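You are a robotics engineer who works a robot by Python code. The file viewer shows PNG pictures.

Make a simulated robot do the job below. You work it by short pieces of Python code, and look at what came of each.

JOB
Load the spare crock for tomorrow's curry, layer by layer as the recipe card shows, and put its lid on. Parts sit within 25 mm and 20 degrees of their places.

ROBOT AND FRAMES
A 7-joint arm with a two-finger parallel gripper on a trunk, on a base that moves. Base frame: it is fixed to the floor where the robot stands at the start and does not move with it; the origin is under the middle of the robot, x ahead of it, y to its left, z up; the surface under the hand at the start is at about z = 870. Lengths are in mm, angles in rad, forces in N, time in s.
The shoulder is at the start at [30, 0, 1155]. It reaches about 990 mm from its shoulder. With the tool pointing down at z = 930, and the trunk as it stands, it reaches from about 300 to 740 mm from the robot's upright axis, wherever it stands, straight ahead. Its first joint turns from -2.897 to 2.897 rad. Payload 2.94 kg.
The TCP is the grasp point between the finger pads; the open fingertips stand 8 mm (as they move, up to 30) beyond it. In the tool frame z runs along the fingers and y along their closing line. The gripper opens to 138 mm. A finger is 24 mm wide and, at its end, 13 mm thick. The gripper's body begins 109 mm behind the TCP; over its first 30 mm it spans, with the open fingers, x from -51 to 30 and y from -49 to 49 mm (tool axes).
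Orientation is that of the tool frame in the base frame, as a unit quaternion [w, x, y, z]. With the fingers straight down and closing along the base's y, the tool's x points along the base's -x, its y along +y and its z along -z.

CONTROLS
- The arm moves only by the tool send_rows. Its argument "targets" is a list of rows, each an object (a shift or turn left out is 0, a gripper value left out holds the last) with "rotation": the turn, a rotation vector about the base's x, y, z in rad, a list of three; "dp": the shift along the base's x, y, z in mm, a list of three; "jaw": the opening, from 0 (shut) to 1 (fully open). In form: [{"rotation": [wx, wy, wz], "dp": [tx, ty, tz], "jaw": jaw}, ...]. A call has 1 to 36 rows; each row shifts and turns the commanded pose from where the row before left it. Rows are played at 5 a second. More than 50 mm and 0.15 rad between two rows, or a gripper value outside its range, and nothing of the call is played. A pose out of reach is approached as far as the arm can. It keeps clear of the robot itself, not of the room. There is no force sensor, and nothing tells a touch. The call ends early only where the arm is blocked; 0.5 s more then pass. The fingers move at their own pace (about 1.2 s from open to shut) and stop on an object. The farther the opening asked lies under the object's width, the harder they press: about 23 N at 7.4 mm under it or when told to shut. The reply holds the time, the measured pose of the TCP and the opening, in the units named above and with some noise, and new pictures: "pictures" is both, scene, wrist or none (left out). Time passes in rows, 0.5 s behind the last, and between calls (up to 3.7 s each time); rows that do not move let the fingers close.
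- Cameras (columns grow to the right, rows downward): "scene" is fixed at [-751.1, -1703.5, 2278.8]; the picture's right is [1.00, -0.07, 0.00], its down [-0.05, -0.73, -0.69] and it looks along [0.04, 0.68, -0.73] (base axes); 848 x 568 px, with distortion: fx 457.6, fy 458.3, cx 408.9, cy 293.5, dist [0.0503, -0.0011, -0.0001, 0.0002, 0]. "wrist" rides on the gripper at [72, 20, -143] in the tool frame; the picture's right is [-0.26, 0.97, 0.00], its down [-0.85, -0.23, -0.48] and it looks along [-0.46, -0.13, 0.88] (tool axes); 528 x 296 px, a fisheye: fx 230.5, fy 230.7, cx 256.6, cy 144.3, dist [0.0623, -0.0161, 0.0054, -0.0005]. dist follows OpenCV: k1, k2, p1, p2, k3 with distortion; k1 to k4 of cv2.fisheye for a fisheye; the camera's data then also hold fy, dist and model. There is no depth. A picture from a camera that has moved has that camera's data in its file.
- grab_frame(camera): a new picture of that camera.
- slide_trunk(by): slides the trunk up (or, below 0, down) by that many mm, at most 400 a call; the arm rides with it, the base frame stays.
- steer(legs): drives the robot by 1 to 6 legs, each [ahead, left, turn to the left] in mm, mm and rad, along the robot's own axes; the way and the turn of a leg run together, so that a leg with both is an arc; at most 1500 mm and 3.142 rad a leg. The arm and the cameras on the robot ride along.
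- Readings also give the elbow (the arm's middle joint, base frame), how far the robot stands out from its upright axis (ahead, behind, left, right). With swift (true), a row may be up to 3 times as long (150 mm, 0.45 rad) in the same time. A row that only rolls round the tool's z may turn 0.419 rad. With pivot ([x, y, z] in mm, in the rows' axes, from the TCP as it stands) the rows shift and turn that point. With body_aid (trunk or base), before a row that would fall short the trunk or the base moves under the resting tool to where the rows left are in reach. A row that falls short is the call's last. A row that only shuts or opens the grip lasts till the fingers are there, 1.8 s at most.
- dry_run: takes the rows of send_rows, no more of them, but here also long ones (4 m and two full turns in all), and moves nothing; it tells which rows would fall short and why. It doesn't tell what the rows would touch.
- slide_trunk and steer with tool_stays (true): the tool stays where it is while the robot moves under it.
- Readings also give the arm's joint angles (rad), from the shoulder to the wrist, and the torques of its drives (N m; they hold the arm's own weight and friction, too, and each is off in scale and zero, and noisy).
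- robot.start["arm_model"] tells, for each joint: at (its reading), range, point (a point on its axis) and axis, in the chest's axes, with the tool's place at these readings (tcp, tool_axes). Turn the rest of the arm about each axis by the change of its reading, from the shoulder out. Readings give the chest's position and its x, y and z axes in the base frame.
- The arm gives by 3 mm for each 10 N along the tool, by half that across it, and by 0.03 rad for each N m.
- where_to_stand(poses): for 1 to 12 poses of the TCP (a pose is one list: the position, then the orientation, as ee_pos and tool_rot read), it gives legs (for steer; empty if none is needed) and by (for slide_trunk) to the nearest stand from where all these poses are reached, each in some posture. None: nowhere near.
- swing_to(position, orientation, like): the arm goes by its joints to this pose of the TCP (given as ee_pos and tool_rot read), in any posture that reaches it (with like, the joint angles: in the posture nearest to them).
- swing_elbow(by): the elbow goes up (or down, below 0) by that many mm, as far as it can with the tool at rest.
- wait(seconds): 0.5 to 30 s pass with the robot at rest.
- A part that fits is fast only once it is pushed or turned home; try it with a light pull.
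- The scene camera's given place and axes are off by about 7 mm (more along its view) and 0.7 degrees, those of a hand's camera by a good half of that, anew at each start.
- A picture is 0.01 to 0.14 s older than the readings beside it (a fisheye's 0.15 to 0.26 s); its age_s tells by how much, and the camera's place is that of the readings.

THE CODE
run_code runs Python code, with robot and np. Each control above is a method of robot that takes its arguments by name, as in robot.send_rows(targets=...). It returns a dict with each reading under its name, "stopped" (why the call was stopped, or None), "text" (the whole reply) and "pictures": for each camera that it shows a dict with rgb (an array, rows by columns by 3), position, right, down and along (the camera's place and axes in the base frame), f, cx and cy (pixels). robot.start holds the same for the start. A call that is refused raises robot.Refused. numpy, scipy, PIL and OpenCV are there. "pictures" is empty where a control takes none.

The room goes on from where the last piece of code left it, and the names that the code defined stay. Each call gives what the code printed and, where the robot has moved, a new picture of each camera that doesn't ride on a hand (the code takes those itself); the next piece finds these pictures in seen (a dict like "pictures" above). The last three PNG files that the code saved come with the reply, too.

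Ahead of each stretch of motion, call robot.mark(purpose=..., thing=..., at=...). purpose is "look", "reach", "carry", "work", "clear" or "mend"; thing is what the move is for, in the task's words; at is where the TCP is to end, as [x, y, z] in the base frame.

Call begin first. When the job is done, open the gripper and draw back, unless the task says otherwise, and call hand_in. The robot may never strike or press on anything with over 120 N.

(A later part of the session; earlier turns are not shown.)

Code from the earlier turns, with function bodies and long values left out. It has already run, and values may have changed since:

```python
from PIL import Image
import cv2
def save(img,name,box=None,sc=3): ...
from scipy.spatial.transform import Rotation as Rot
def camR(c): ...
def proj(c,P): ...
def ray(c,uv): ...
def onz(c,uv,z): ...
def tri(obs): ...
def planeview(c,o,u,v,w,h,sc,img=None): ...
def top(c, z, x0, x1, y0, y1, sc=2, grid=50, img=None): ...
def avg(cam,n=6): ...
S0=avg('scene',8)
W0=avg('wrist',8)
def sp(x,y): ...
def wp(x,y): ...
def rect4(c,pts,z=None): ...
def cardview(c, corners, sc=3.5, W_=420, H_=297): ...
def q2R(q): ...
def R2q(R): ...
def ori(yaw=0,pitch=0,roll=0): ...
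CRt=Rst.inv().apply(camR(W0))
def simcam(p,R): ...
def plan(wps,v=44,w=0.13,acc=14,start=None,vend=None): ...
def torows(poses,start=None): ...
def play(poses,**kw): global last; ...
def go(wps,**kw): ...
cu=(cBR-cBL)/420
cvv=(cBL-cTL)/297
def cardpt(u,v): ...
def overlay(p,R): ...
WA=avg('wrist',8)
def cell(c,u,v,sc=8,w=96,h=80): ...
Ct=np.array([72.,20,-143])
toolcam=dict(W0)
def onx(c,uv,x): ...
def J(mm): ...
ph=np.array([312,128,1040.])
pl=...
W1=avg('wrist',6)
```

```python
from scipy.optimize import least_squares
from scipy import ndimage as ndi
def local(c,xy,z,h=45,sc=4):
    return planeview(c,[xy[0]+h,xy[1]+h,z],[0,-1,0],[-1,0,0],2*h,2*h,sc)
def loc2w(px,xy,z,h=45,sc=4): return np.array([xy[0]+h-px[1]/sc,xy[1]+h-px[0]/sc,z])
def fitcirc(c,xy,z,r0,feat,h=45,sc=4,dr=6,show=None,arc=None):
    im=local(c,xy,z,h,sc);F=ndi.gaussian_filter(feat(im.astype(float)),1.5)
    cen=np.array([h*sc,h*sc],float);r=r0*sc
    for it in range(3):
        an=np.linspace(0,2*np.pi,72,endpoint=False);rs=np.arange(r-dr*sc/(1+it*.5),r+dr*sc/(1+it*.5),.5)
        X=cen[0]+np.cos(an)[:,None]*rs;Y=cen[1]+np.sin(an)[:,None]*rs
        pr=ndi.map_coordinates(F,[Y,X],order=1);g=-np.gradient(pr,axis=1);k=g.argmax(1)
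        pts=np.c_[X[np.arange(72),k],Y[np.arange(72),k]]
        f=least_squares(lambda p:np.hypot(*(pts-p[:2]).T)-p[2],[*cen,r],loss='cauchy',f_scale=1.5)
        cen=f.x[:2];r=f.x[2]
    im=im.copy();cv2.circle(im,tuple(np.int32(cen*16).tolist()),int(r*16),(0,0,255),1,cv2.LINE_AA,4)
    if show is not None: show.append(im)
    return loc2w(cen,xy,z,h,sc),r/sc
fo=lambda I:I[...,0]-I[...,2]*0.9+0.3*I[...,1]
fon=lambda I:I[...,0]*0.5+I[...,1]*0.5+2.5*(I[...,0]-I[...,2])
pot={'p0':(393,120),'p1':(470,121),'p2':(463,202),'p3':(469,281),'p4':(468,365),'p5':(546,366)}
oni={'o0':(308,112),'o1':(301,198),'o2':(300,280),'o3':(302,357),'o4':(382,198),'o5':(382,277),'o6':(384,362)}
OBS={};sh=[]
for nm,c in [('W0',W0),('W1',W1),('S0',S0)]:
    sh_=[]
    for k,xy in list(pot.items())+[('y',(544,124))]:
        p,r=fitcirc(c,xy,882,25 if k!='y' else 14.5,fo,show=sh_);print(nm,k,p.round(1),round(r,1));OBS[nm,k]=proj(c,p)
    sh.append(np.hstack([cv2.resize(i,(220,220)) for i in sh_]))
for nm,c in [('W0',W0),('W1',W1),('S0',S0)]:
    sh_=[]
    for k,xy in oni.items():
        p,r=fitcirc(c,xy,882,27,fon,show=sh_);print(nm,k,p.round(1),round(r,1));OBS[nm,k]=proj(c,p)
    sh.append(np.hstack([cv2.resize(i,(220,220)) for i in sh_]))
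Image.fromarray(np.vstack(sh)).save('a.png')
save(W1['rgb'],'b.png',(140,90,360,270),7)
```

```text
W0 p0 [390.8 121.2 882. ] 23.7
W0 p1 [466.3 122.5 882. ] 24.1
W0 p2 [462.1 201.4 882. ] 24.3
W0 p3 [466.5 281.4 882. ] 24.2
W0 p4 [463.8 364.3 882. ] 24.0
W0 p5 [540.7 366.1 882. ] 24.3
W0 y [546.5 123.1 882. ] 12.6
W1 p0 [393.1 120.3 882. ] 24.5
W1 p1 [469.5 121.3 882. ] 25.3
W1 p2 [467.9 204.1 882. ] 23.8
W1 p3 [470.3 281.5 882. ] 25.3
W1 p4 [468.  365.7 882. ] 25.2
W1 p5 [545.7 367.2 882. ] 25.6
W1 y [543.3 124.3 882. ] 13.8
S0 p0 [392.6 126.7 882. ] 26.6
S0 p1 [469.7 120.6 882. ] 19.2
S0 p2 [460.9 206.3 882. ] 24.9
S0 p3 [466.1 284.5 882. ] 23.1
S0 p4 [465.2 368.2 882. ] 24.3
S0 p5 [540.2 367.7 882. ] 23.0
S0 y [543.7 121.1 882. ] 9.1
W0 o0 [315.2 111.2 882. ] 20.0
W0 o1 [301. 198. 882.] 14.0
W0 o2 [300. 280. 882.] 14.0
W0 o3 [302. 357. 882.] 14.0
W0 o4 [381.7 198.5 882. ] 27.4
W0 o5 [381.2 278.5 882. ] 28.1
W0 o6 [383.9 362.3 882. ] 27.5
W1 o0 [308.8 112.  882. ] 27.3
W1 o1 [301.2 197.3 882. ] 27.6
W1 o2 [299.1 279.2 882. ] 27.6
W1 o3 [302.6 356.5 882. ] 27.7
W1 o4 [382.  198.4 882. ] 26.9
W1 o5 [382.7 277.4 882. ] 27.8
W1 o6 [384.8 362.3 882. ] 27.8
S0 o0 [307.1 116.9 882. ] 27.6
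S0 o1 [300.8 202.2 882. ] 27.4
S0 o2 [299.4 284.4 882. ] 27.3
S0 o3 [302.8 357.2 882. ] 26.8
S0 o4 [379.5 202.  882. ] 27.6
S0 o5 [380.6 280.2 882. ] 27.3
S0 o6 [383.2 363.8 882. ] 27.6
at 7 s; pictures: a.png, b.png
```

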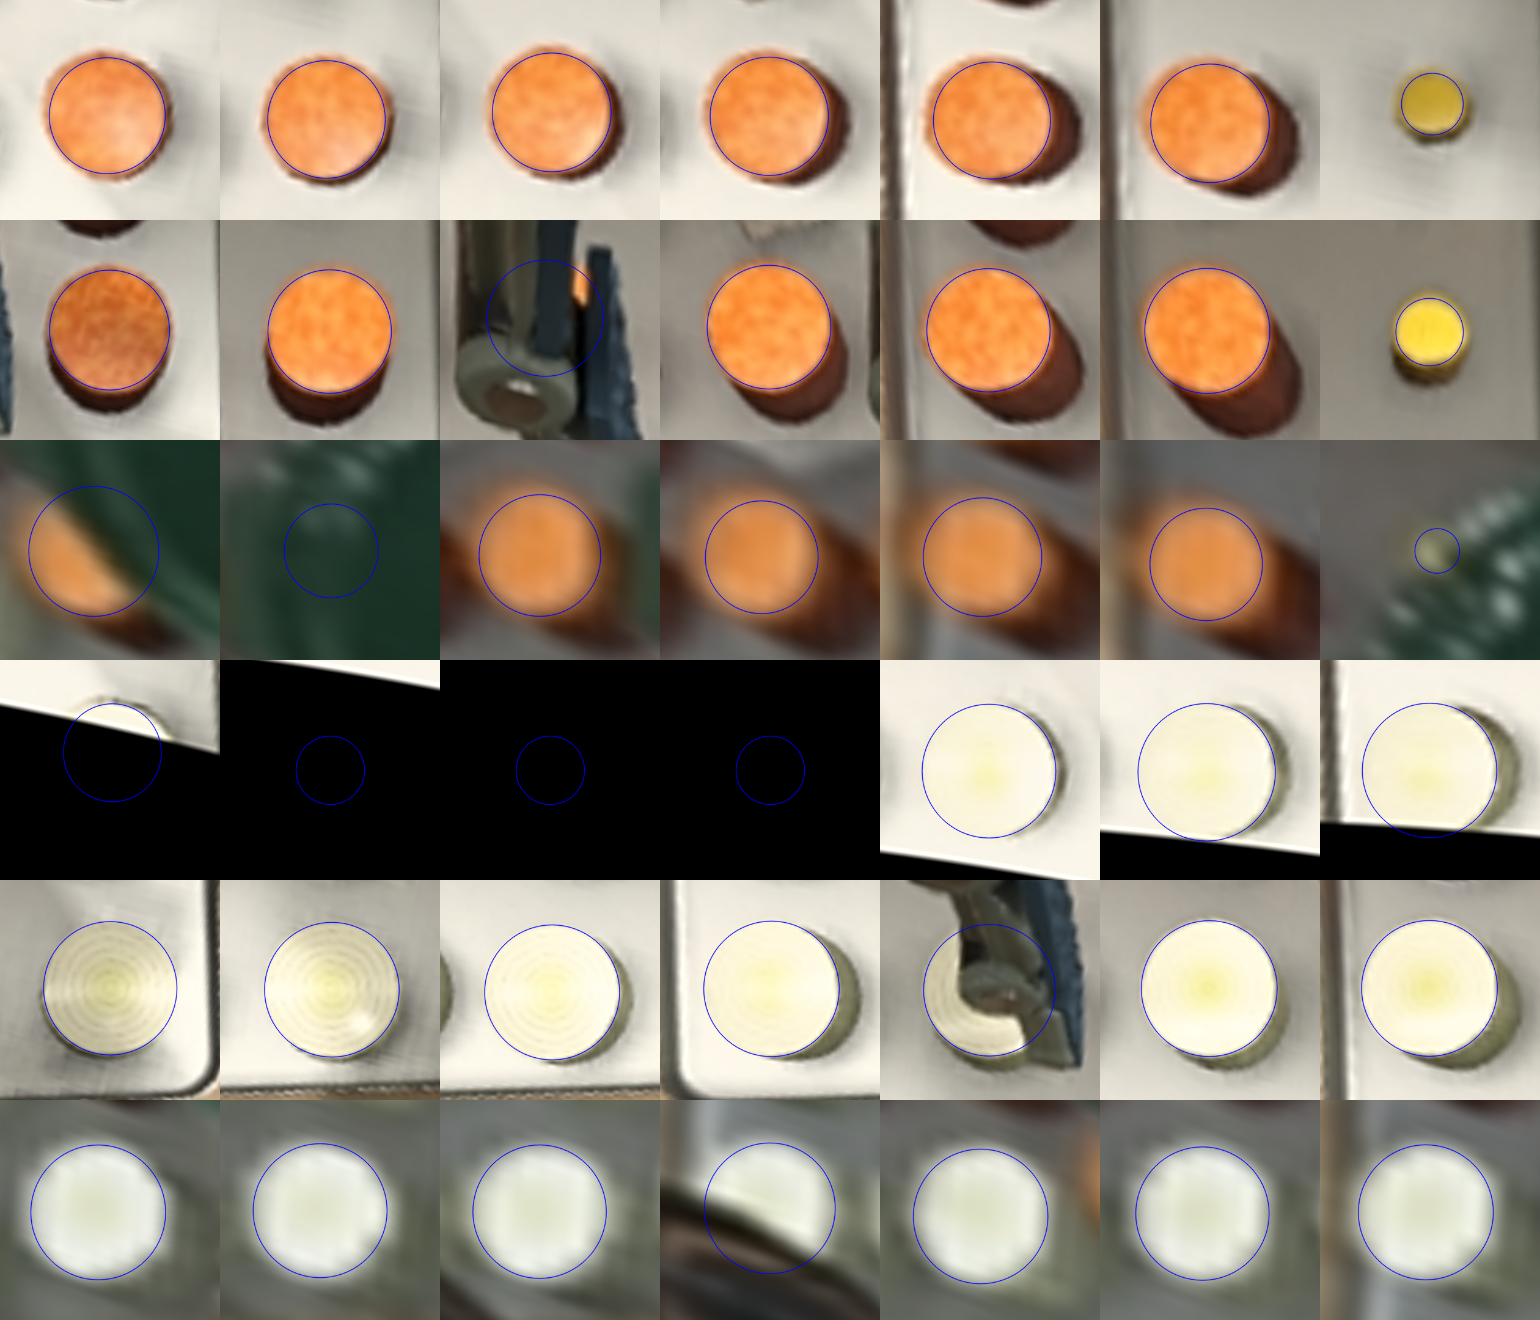

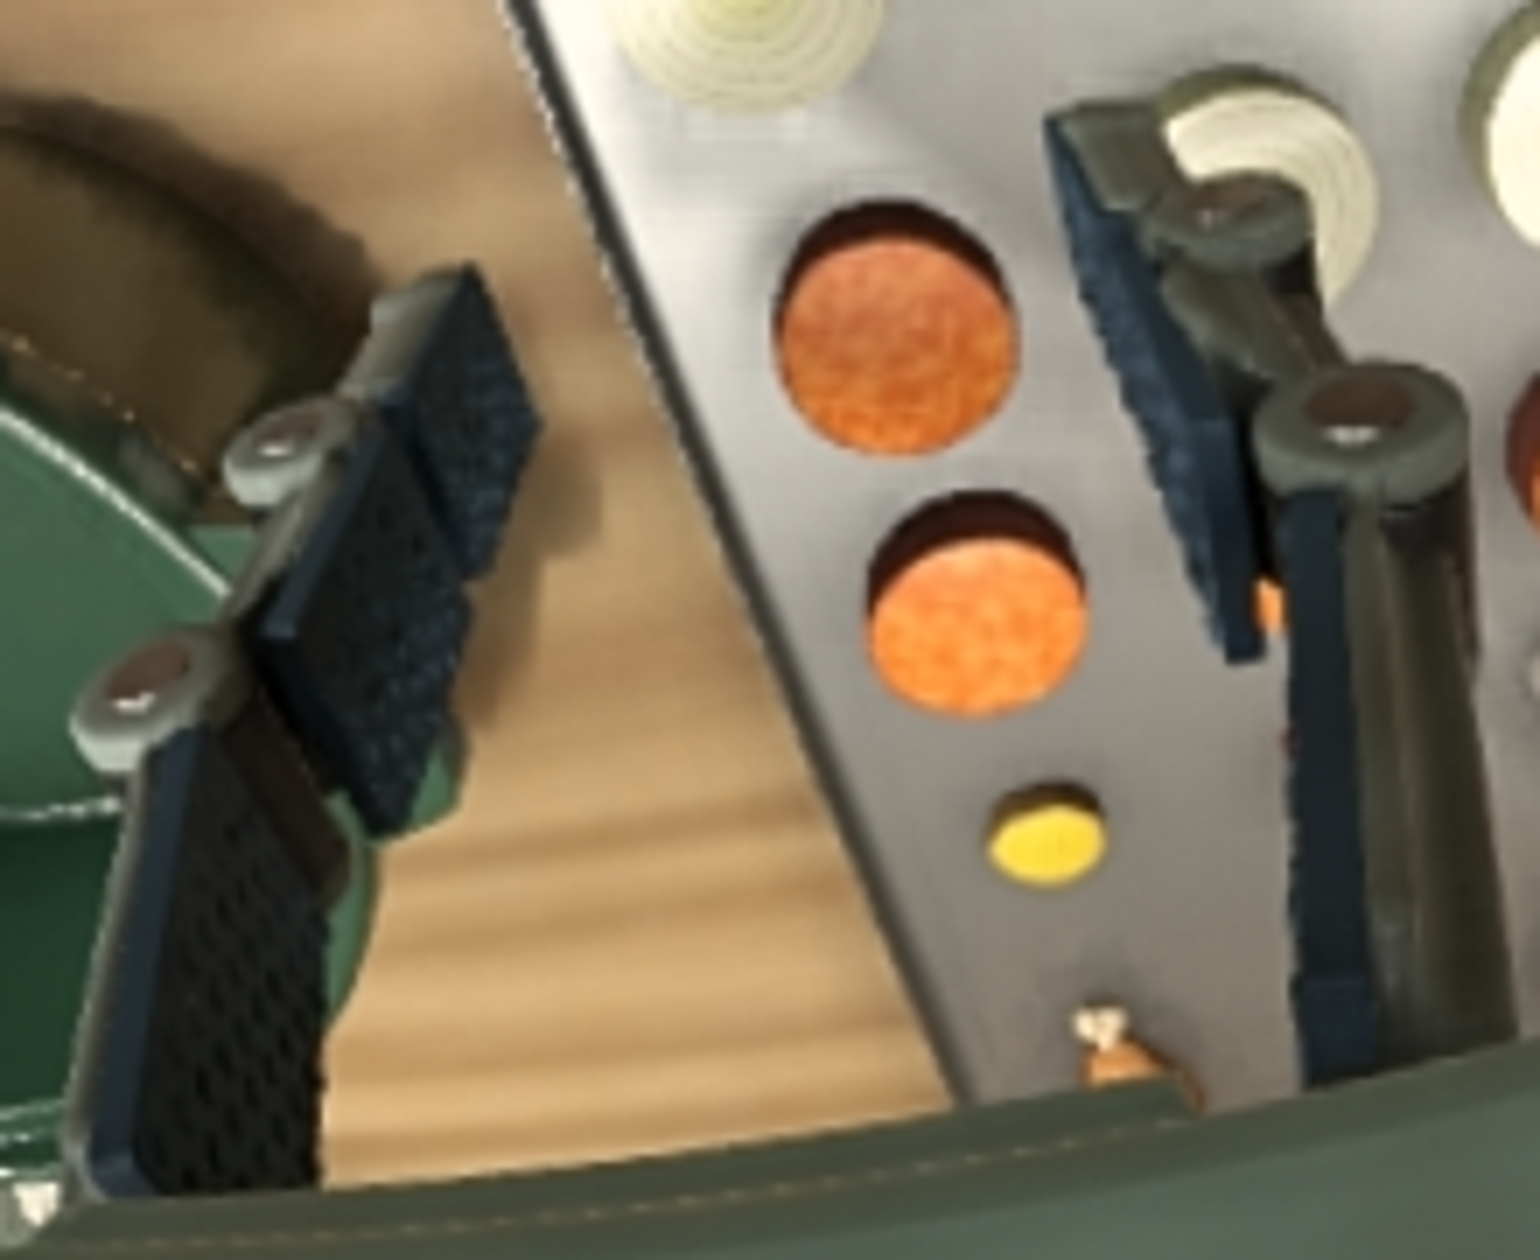

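```python
good={'W0':['p0','p1','p2','p3','p4','p5','y','o4','o5','o6'],'W1':['p0','p1','p3','p4','p5','y','o0','o1','o2','o3','o4','o5','o6'],'S0':['p2','p3','p4','p5','o0','o1','o2','o4','o5','o6']}
OB=[(n,k,OBS[n,k],0.35 if n!='S0' else 0.25) for n in good for k in good[n]]
def wpr(x,y): a=wp(x,y); return (527-a[0],295-a[1])
OB+=[('W0','cbl',wp(551,440),.7),('S0','cbl',sp(598,570),.5),('W1','cbr',wp(153,722),.8),('W0','cbr',wp(222,520),.7),('S0','cbr',sp(838,925),.5),('WA','cbr',wpr(1381,630),.7),
('S0','ctl',sp(922,327),.5),('WA','ctl',wpr(349,162),.7),('S0','ctr',sp(1251,686),.5),('W0','ctr',wp(175,802),.8),
('W0','c2',wp(1293,250),.7),('W1','c2',wp(1318,523),.7),('S0','c2',sp(318,170),.6),
('W0','rb1',wp(1311,174),.5),('W1','rb1',wp(1355,441),.5),('W0','rb2',wp(1406,160),.5),('W1','rb2',wp(1471,404),.5),
('W0','cA',wp(245,566),.7),('W1','cA',wp(178,782),.7),('WA','cA',wpr(1297,541),.6),('S0','cA',sp(873,822),.5),
('W0','wh',wp(1140,256),.6),('W1','wh',wp(1121,573),.6),('S0','wh',sp(350,243),.4)]
CAM={'W0':W0,'W1':W1,'WA':WA,'S0':S0}
def toolpose(c):
    A=camR(c);M=A.T@np.linalg.inv(CRt.T);R=Rot.from_matrix(M);return c['position']-R.apply(Ct),R
def fixw(c,m):
    p,R=toolpose(c);d=dict(c);d['position']=c['position']+R.apply(m[:3]);d['right'],d['down'],d['along']=(R*Rot.from_rotvec(np.radians(m[3:6]))*R.inv()).apply(camR(c));return d
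def fixs(c,m):
    d=dict(c);d['position']=c['position']+m[:3];d['right'],d['down'],d['along']=Rot.from_rotvec(np.radians(m[3:6])).apply(camR(c));return d
FT=[(138.1,-1,12,(164.5,148.5)),(138.1,-1,-12,(176.4,169.5)),(138.1,1,12,(338,104.5)),(138.1,1,-12,(340.4,132.6)),(68.9,-1,12,(206.9,126.9)),(68.9,-1,-12,(216.8,150.2)),(68.9,1,12,(288.9,106.6))]
def BA(OB,FT,verbose=True):
    keys=sorted({o[1] for o in OB});cn_=sorted({o[0] for o in OB if o[0][0]=='W'})
    P0=[]
    for k in keys:
        ob=[(CAM[o[0]],np.array(o[2])) for o in OB if o[1]==k]
        P0.append(tri(ob)[0] if len(ob)>1 else onz(ob[0][0],ob[0][1],882))
    ws=sorted({f[0] for f in FT})
    def unpack(x): return x[:6],x[6:12],x[12:16],x[16:16+len(ws)],x[16+len(ws):16+len(ws)+6*len(cn_)].reshape(-1,6),x[16+len(ws)+6*len(cn_):].reshape(-1,3)
    def res(x):
        mw,ms,e,ex,pc,P=unpack(x)
        C={n:fixw(CAM[n],mw+pc[i]) for i,n in enumerate(cn_)};C['S0']=fixs(S0,ms)
        r=[mw/[2.5,2.5,3.5,.4,.4,.4],ms/[6,6,6,.6,.6,.6],(pc/[.5,.5,.5,.08,.08,.08]).ravel(),[(e[2]-12)/1,e[3]/0.7,(ex[-1]-8)/1.0]]
        for n,k,uv,s_ in OB: r.append((proj(C[n],P[keys.index(k)])-uv)/s_)
        for i,k in enumerate(keys):
            if k[0]=='o' and len(k)==2: r.append([(P[i,2]-e[0])/.4])
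            if k[0]=='p' and len(k)==2: r.append([(P[i,2]-e[1])/.4])
        tc=fixw(toolcam,mw)
        for w_,sy,x_,uv in FT: r.append((proj(tc,[np.sign(x_)*e[2],sy*(w_/2+e[3]),ex[ws.index(w_)]])-uv)/.7)
        return np.concatenate(r)
    x0=np.r_[np.zeros(12),882,885,12,0,[8 if w_>130 else 27 for w_ in ws],np.zeros(6*len(cn_)),np.ravel(P0)]
    f=least_squares(res,x0,loss='soft_l1',f_scale=1.5);mw,ms,e,ex,pc,P=unpack(f.x)
    sd=np.sqrt(np.diag(np.linalg.pinv(f.jac.T@f.jac)))
    if verbose:
        print('mw',mw.round(2),sd[:6].round(2),'ms',ms.round(2),'e',e.round(1),sd[12:16].round(1),'ext',dict(zip(ws,ex.round(1))),'rms',np.sqrt(np.mean(f.fun**2)))
        print({k:P[i].round(1).tolist() for i,k in enumerate(keys)})
    return mw,ms,dict(zip(keys,P))
mw,ms,PT=BA(OB,FT)
```

```text
mw [ 3.46  5.91 -3.73  0.17  0.07  0.03] [0.9  0.65 1.66 0.16 0.21 0.14] ms [-1.04  0.75  0.85 -0.15 -0.46  0.34] e [888.8 892.2  11.5   0. ] [2.5 2.4 0.3 0.5] ext {68.9: np.float64(27.4), 138.1: np.float64(8.3)} rms 0.47421906041452067
{'c2': [565.7, 450.4, 872.2], 'cA': [599.2, -561.5, 928.1], 'cbl': [579.3, -201.1, 869.9], 'cbr': [565.9, -619.3, 873.7], 'ctl': [720.8, -206.7, 1134.8], 'ctr': [715.9, -621.4, 1130.6], 'o0': [304.5, 117.0, 888.8], 'o1': [297.0, 201.5, 888.9], 'o2': [294.9, 282.4, 888.9], 'o3': [298.2, 358.5, 888.8], 'o4': [377.0, 202.4, 888.8], 'o5': [377.2, 280.8, 888.9], 'o6': [379.5, 364.4, 888.8], 'p0': [386.2, 125.4, 892.1], 'p1': [460.8, 126.4, 892.2], 'p2': [456.4, 204.0, 892.1], 'p3': [461.1, 282.9, 892.1], 'p4': [458.6, 364.7, 892.2], 'p5': [534.2, 366.1, 892.2], 'rb1': [502.1, 468.9, 873.7], 'rb2': [501.2, 583.8, 877.0], 'wh': [536.0, 286.5, 891.7], 'y': [543.7, 128.5, 881.5]}
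at 7 s; pictures: none, as the robot has not moved
```

```python
def FW(c): return fixw(c,mw)
w0,w1,wa,s0=FW(W0),FW(W1),FW(WA),fixs(S0,ms)
def edgepts(c,curve,sign_feat,rng=4):
    pass
def ell(cx,cy,z,a,b,yaw=0,n=120):
    t=np.linspace(0,2*np.pi,n);y=np.radians(yaw)
    A=a*np.cos(t);B=b*np.sin(t)
    return np.c_[cx+B*np.cos(y)-A*np.sin(y),cy+A*np.cos(y)+B*np.sin(y),np.full(n,z)]
def draw(c,curves,box=None,sc=3,cols=[(255,0,255),(0,255,255),(255,255,0),(255,0,0)]):
    im=c['rgb'];box=box or (0,0,im.shape[1],im.shape[0])
    im=cv2.resize(im[box[1]:box[3],box[0]:box[2]],None,fx=sc,fy=sc,interpolation=cv2.INTER_CUBIC)
    for i,cv in enumerate(curves):
        p=(proj(c,cv)-box[:2]+.5)*sc-.5
        for q in p:
            if np.all(np.abs(q)<1e4): cv2.circle(im,(int(round(q[0])),int(round(q[1]))),1,cols[i%len(cols)],-1)
    return im
# hand-picked outer rim and floor edge points
rimW0=[wp(*p) for p in [(266,200),(283,133),(330,65),(400,10),(335,365),(400,396),(490,409),(570,394),(650,349),(710,285),(740,215),(690,38),(650,8)]]
rimW1=[wp(*p) for p in [(79,510),(92,440),(140,388),(220,368),(100,600),(180,695),(260,745),(350,770),(420,775)]]
def s14(x,y): return (595+(x+.5)/14-.5,195+(y+.5)/14-.5)
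rimS=[s14(*p) for p in [(188,300),(215,235),(600,157),(800,235),(950,365),(1040,490),(1062,580),(1030,670)]]
flW0=[wp(*p) for p in [(390,195),(420,105),(490,55),(570,42),(650,65),(700,150),(680,245),(610,298),(535,314),(450,288),(405,240)]]
flW1=[wp(*p) for p in [(231,470),(255,535),(310,585),(390,615),(455,617),(238,425)]]
flS=[s14(*p) for p in [(420,455),(520,480),(600,525),(670,570),(770,670),(795,715)]]
def fitell(sets,x0):
    def res(x):
        r=[]
        for c,pts in sets:
            P=onz(c,np.array(pts),x[2]);y=np.radians(x[5]);dx=P[:,0]-x[0];dy=P[:,1]-x[1]
            B=dx*np.cos(y)+dy*np.sin(y);A=-dx*np.sin(y)+dy*np.cos(y)
            r.append((np.hypot(A/x[3],B/x[4])-1)*110*(0.5 if c['model']!='fisheye' else 1))
        return np.concatenate(r)
    f=least_squares(res,x0);print(f.x.round(1),np.sqrt(np.mean(f.fun**2)).round(2));return f.x
rim=fitell([(w0,rimW0),(w1,rimW1),(s0,rimS)],[385,-130,1000,145,115,0])
flo=fitell([(w0,flW0),(w1,flW1),(s0,flS)],[385,-130,880,120,93,0])
Image.fromarray(draw(w0,[ell(*rim),ell(*flo)],(70,0,280,150),7)).save('a.png')
Image.fromarray(draw(w1,[ell(*rim),ell(*flo)],(10,90,220,270),7)).save('b.png')
cv=[]
for k in ['o2','o3','o5','o6']: cv+=[np.r_[ell(*PT[k],27.2,27.2,0,40),ell(*PT[k][:2],872,27.2,27.2,0,40)]]
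for k in ['p3','p4','p5']: cv+=[np.r_[ell(*PT[k],25,25,0,40),ell(*PT[k][:2],872,25,25,0,40)]]
Image.fromarray(draw(w1,cv,(330,20,450,200),7,cols=[(0,0,255)])).save('c.png')
```

```text
[ 377.5 -129.9  985.1  158.4  124.2    1.9] 1.16
[ 378.9 -127.8  876.9  121.8   97.1   -3.6] 1.68
at 7 s; pictures: a.png, b.png, c.png
```

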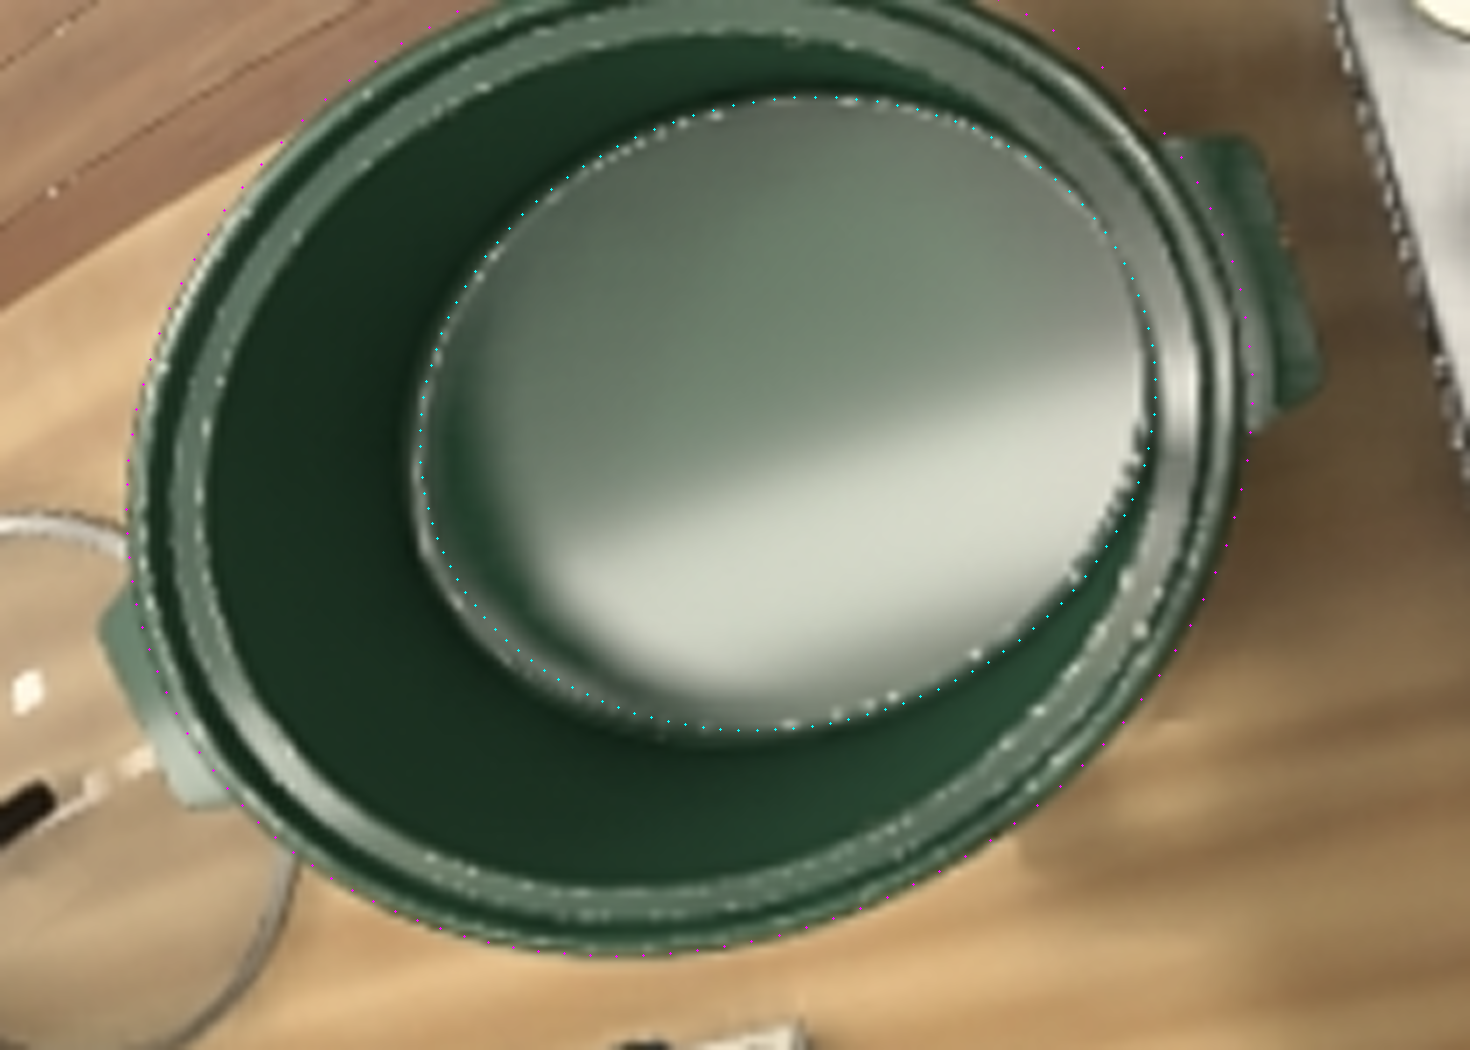

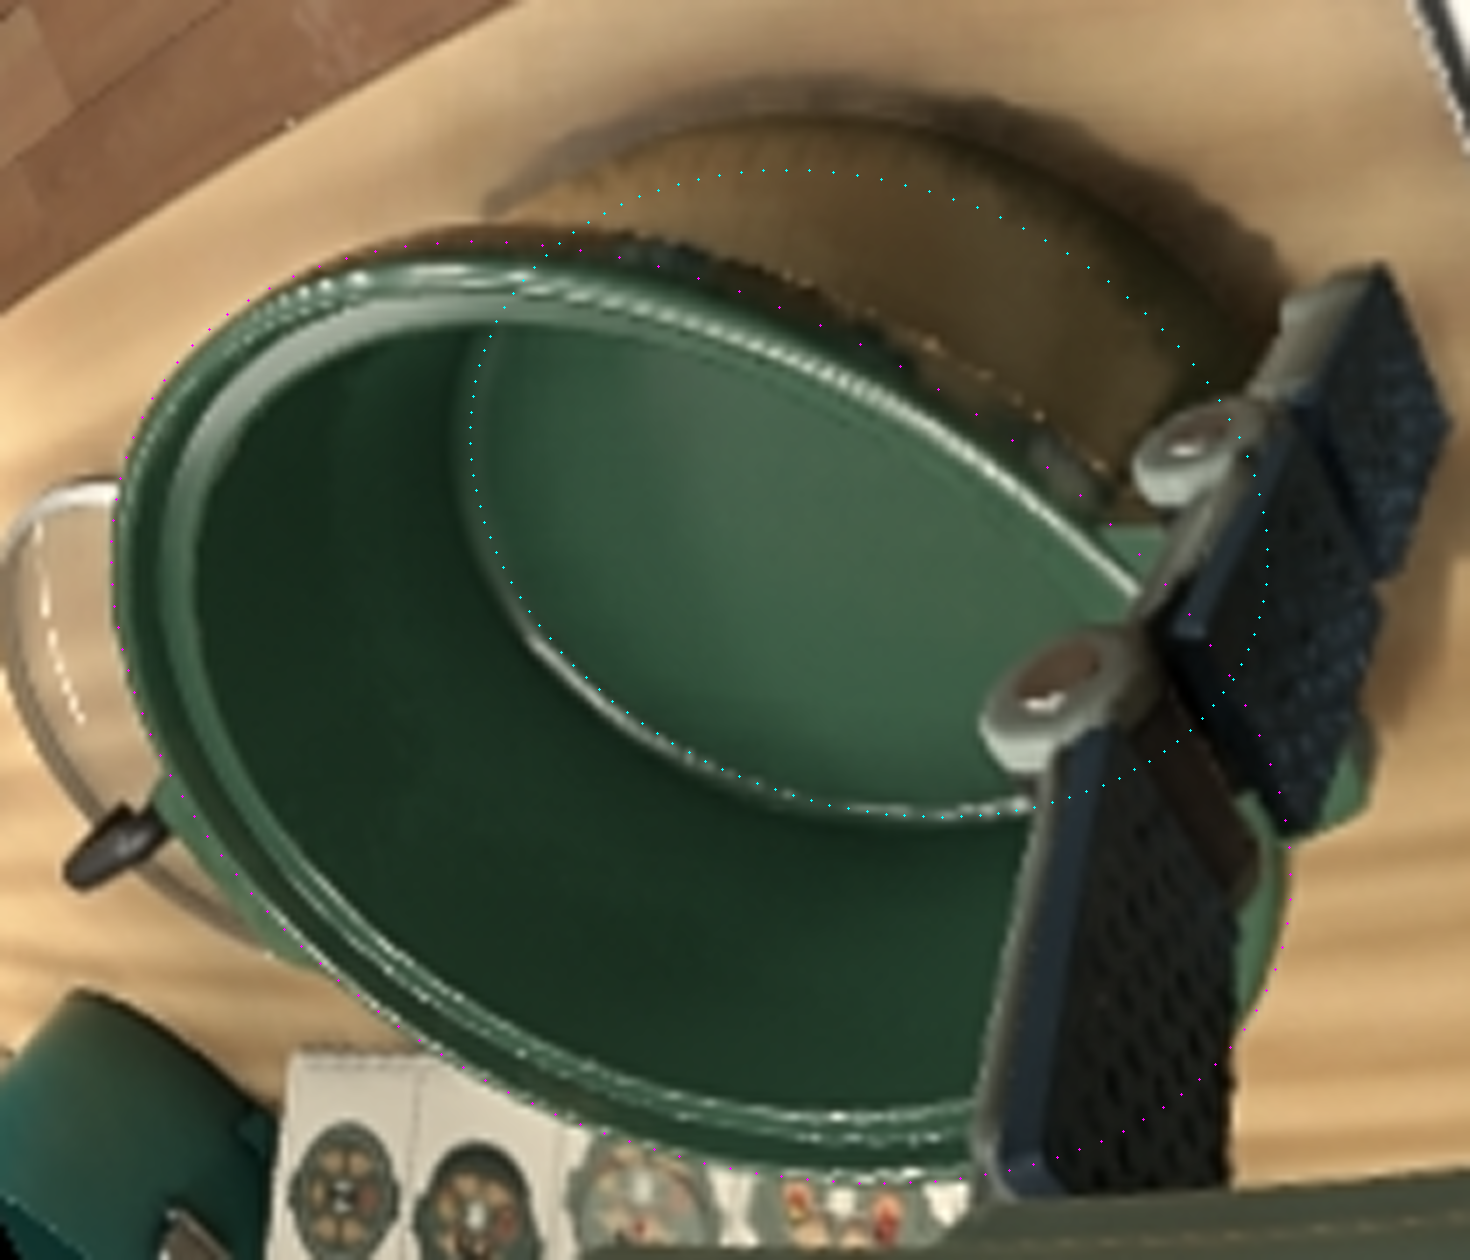

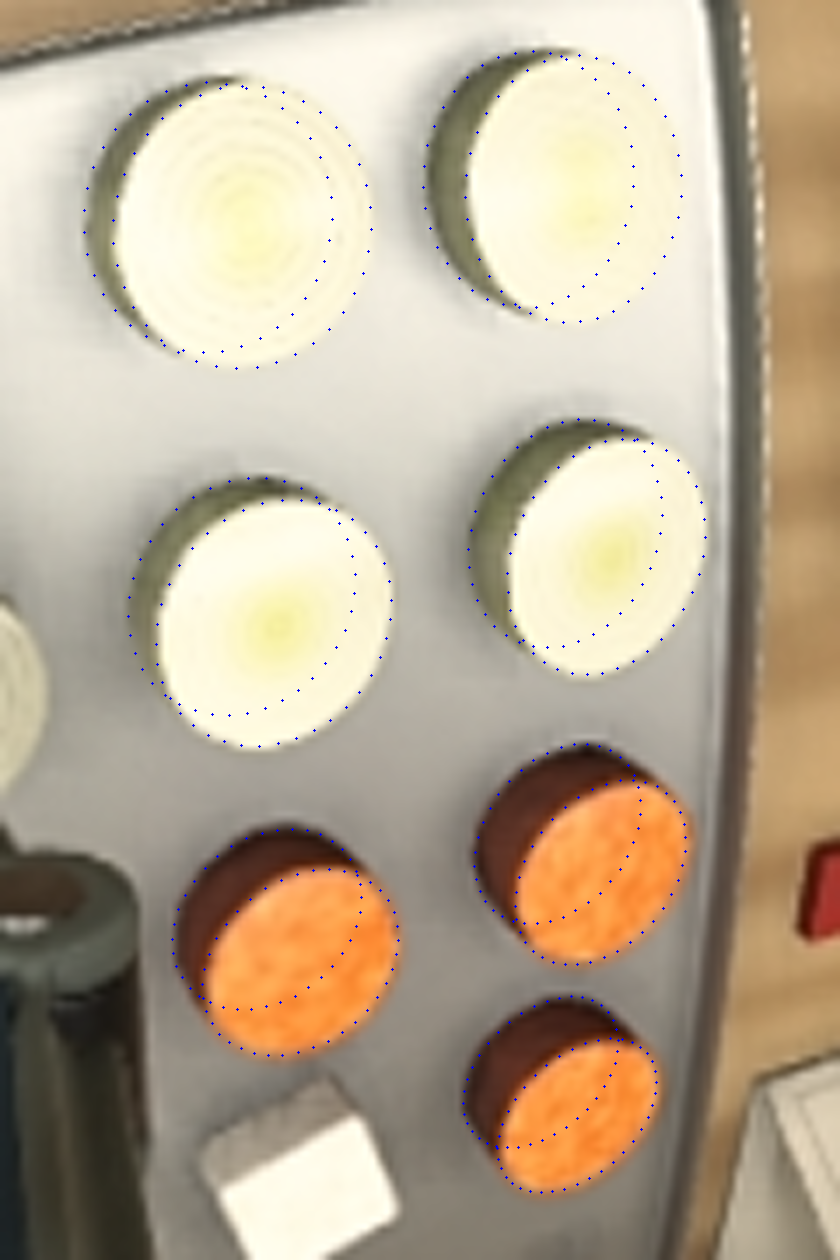

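```python
def cr(o,s): return lambda x,y:(o[0]+(x+.5)/s-.5,o[1]+(y+.5)/s-.5)
a0=cr((70,0),7);a1=cr((10,90),7)
inW0=[a0(*p) for p in [(205,470),(222,380),(270,270),(370,160),(500,85),(650,42),(750,35),(850,47),(207,560),(240,680),(320,780),(430,850),(600,888),(750,870),(900,820),(1030,710),(1110,590)]]
inW1=[a1(*p) for p in [(195,590),(205,500),(250,410),(350,345),(480,322),(600,335),(215,730),(290,860),(400,960),(560,1050),(720,1100),(850,1112),(960,1100)]]
inn=fitell([(w0,inW0),(w1,inW1)],[380,-130,985,135,105,0])
for z in (985,990,995):
    H=onz(w0,np.array([a0(1248,137),a0(1322,385),a0(98,630),a0(190,807)]),z);print(z,H.round(1).tolist(),H.mean(0).round(1),np.degrees(np.arctan2(-(H[:2].mean(0)-H[2:].mean(0))[0],(H[:2].mean(0)-H[2:].mean(0))[1])))
print(tri([(w0,a0(98,630)),(w1,a1(152,795)),(s0,s14(750,790))]),tri([(w0,a0(190,807)),(w1,a1(270,950)),(s0,s14(935,770))]),tri([(w0,a0(1322,385)),(w1,a1(1370,800)),(s0,s14(495,117))]))
Image.fromarray(top(w0,988,230,530,-330,70,3.5,grid=25)).save('a.png')
Image.fromarray(top(w1,988,230,530,-330,70,3.5,grid=25)).save('b.png')
```

```text
[ 378.3 -131.8  976.7  136.9  106.4    1. ] 1.26
985 [[346.2, 39.5, 985.0], [405.1, 40.7, 985.0], [355.0, -302.2, 985.0], [412.7, -299.1, 985.0]] [ 379.7 -130.3  985. ] 1.3825977910586833
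990 [[346.4, 39.7, 990.0], [404.5, 40.8, 990.0], [355.1, -297.6, 990.0], [412.1, -294.5, 990.0]] [ 379.5 -127.9  990. ] 1.3825977910586977
995 [[346.6, 39.8, 995.0], [404.0, 40.9, 995.0], [355.2, -293.0, 995.0], [411.5, -289.9, 995.0]] [ 379.3 -125.5  995. ] 1.3825977910586833
(array([ 352.68484819, -300.92119232,  985.11001214]), [array([-0. , -1.2]), array([0.2, 0.5]), array([0.4, 0.1])]) (array([ 408.10304474, -297.73347692,  987.12183096]), [array([-1.1, -1.8]), array([1.4, 1.4]), array([0.3, 0.1])]) (array([406.24638665,  39.78620123, 982.76128983]), [array([-0.4,  0.7]), array([0.2, 0.4]), array([-0.4,  0. ])])
at 7 s; pictures: a.png, b.png
```

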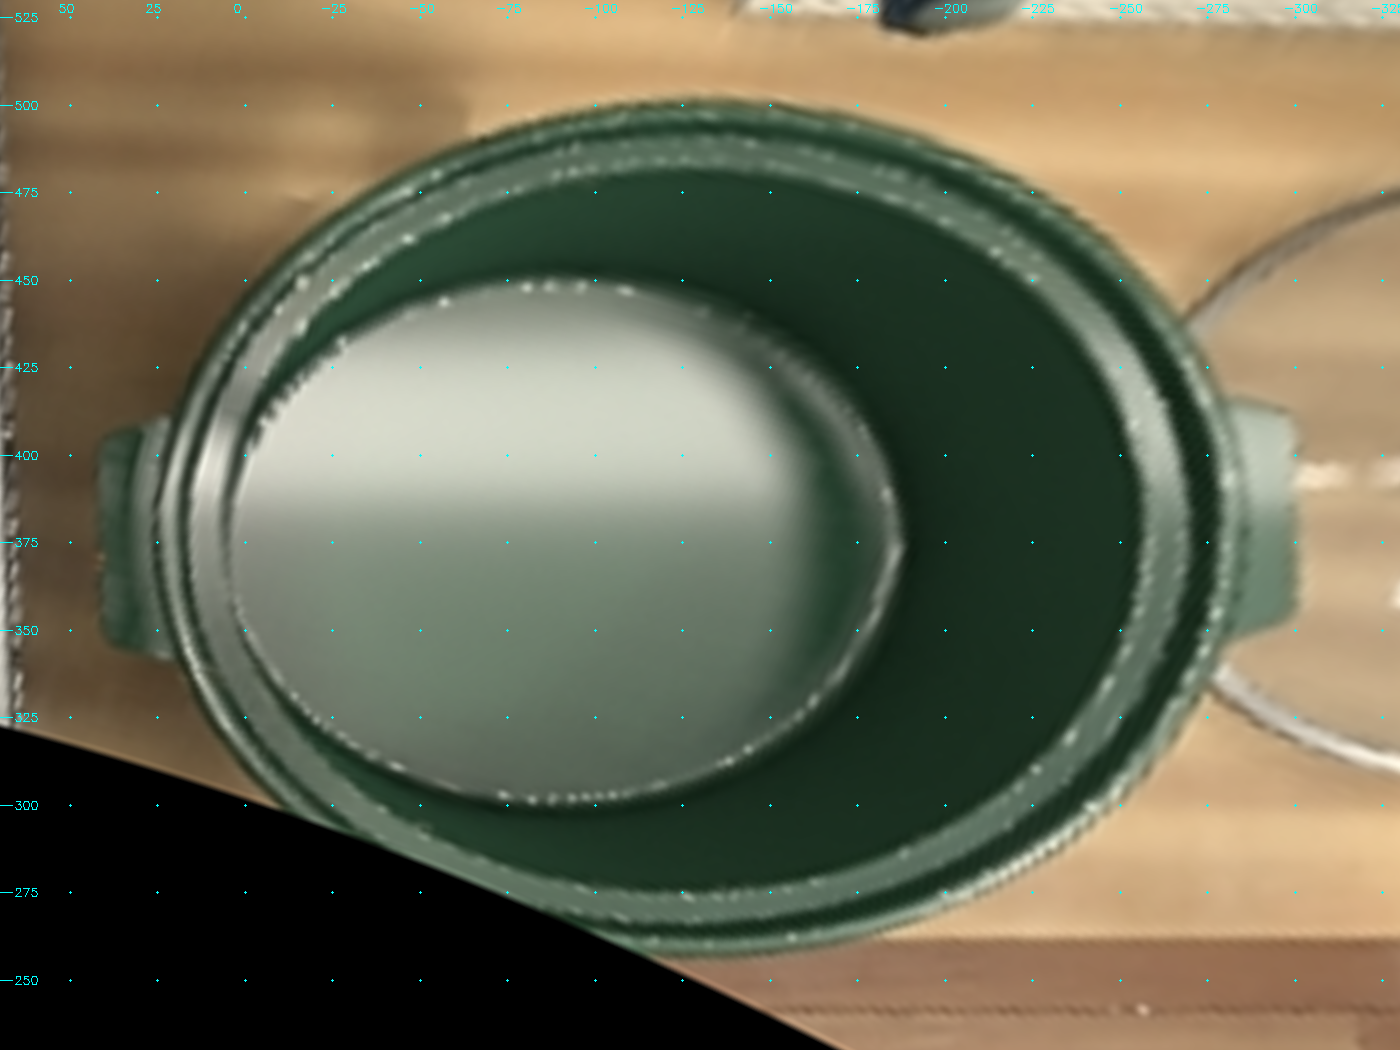

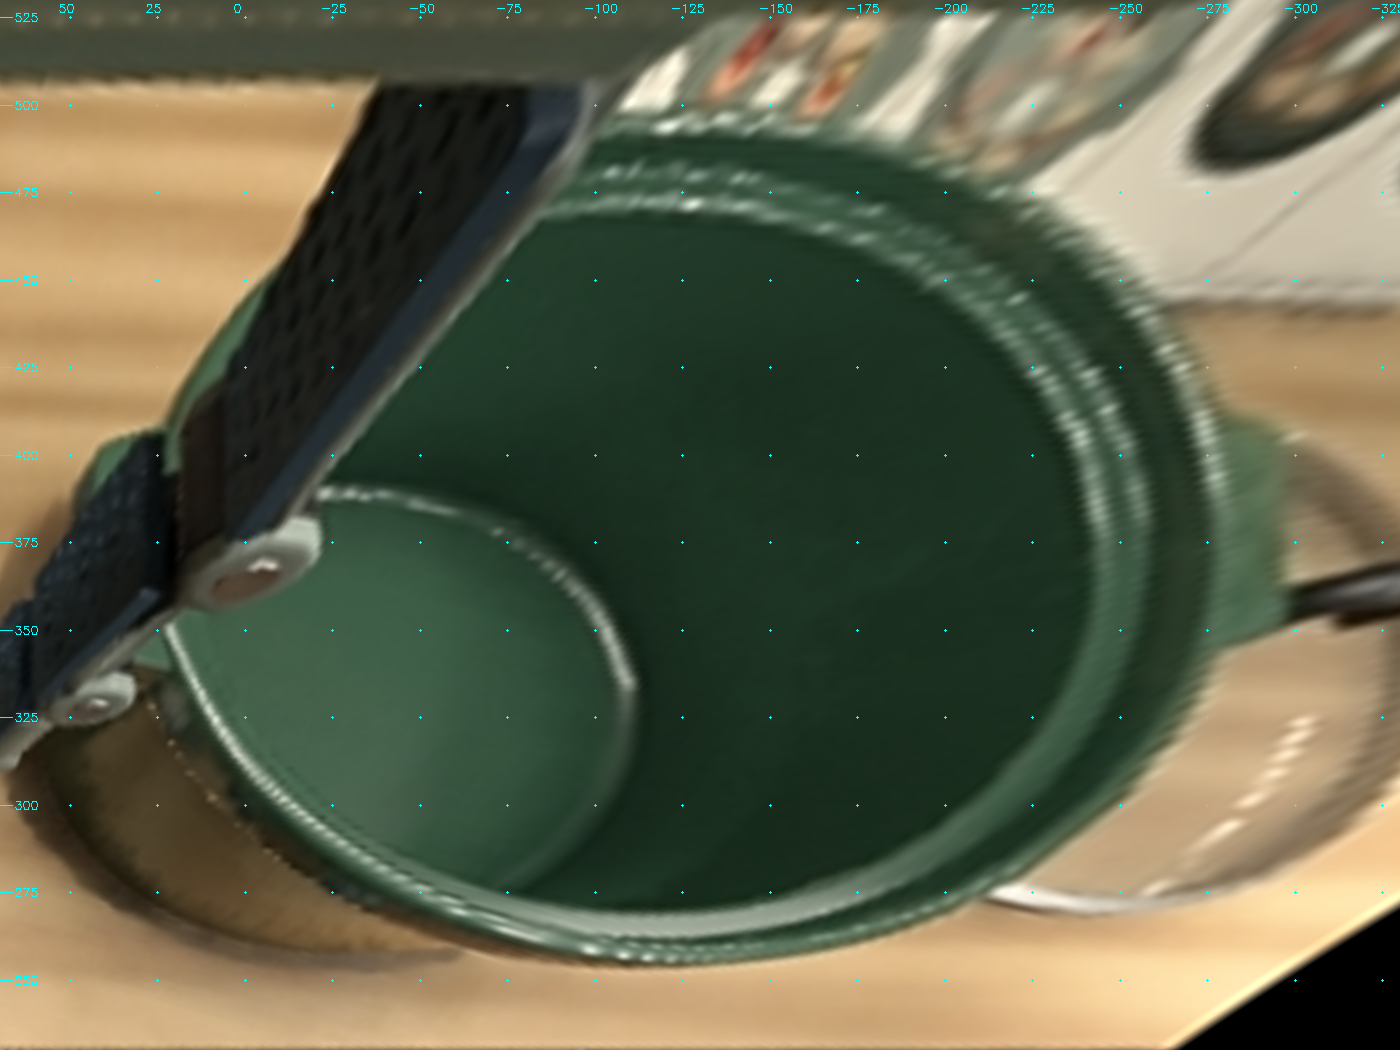

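```python
Image.fromarray(top(w1,878,235,435,50,430,4,grid=25)).save('a.png')
Image.fromarray(top(w0,878,350,740,50,430,3,grid=25)).save('b.png')
save(S0['rgb'],'c.png',(570,170,690,225),13)
```

```text
at 7 s; pictures: a.png, b.png, c.png
```

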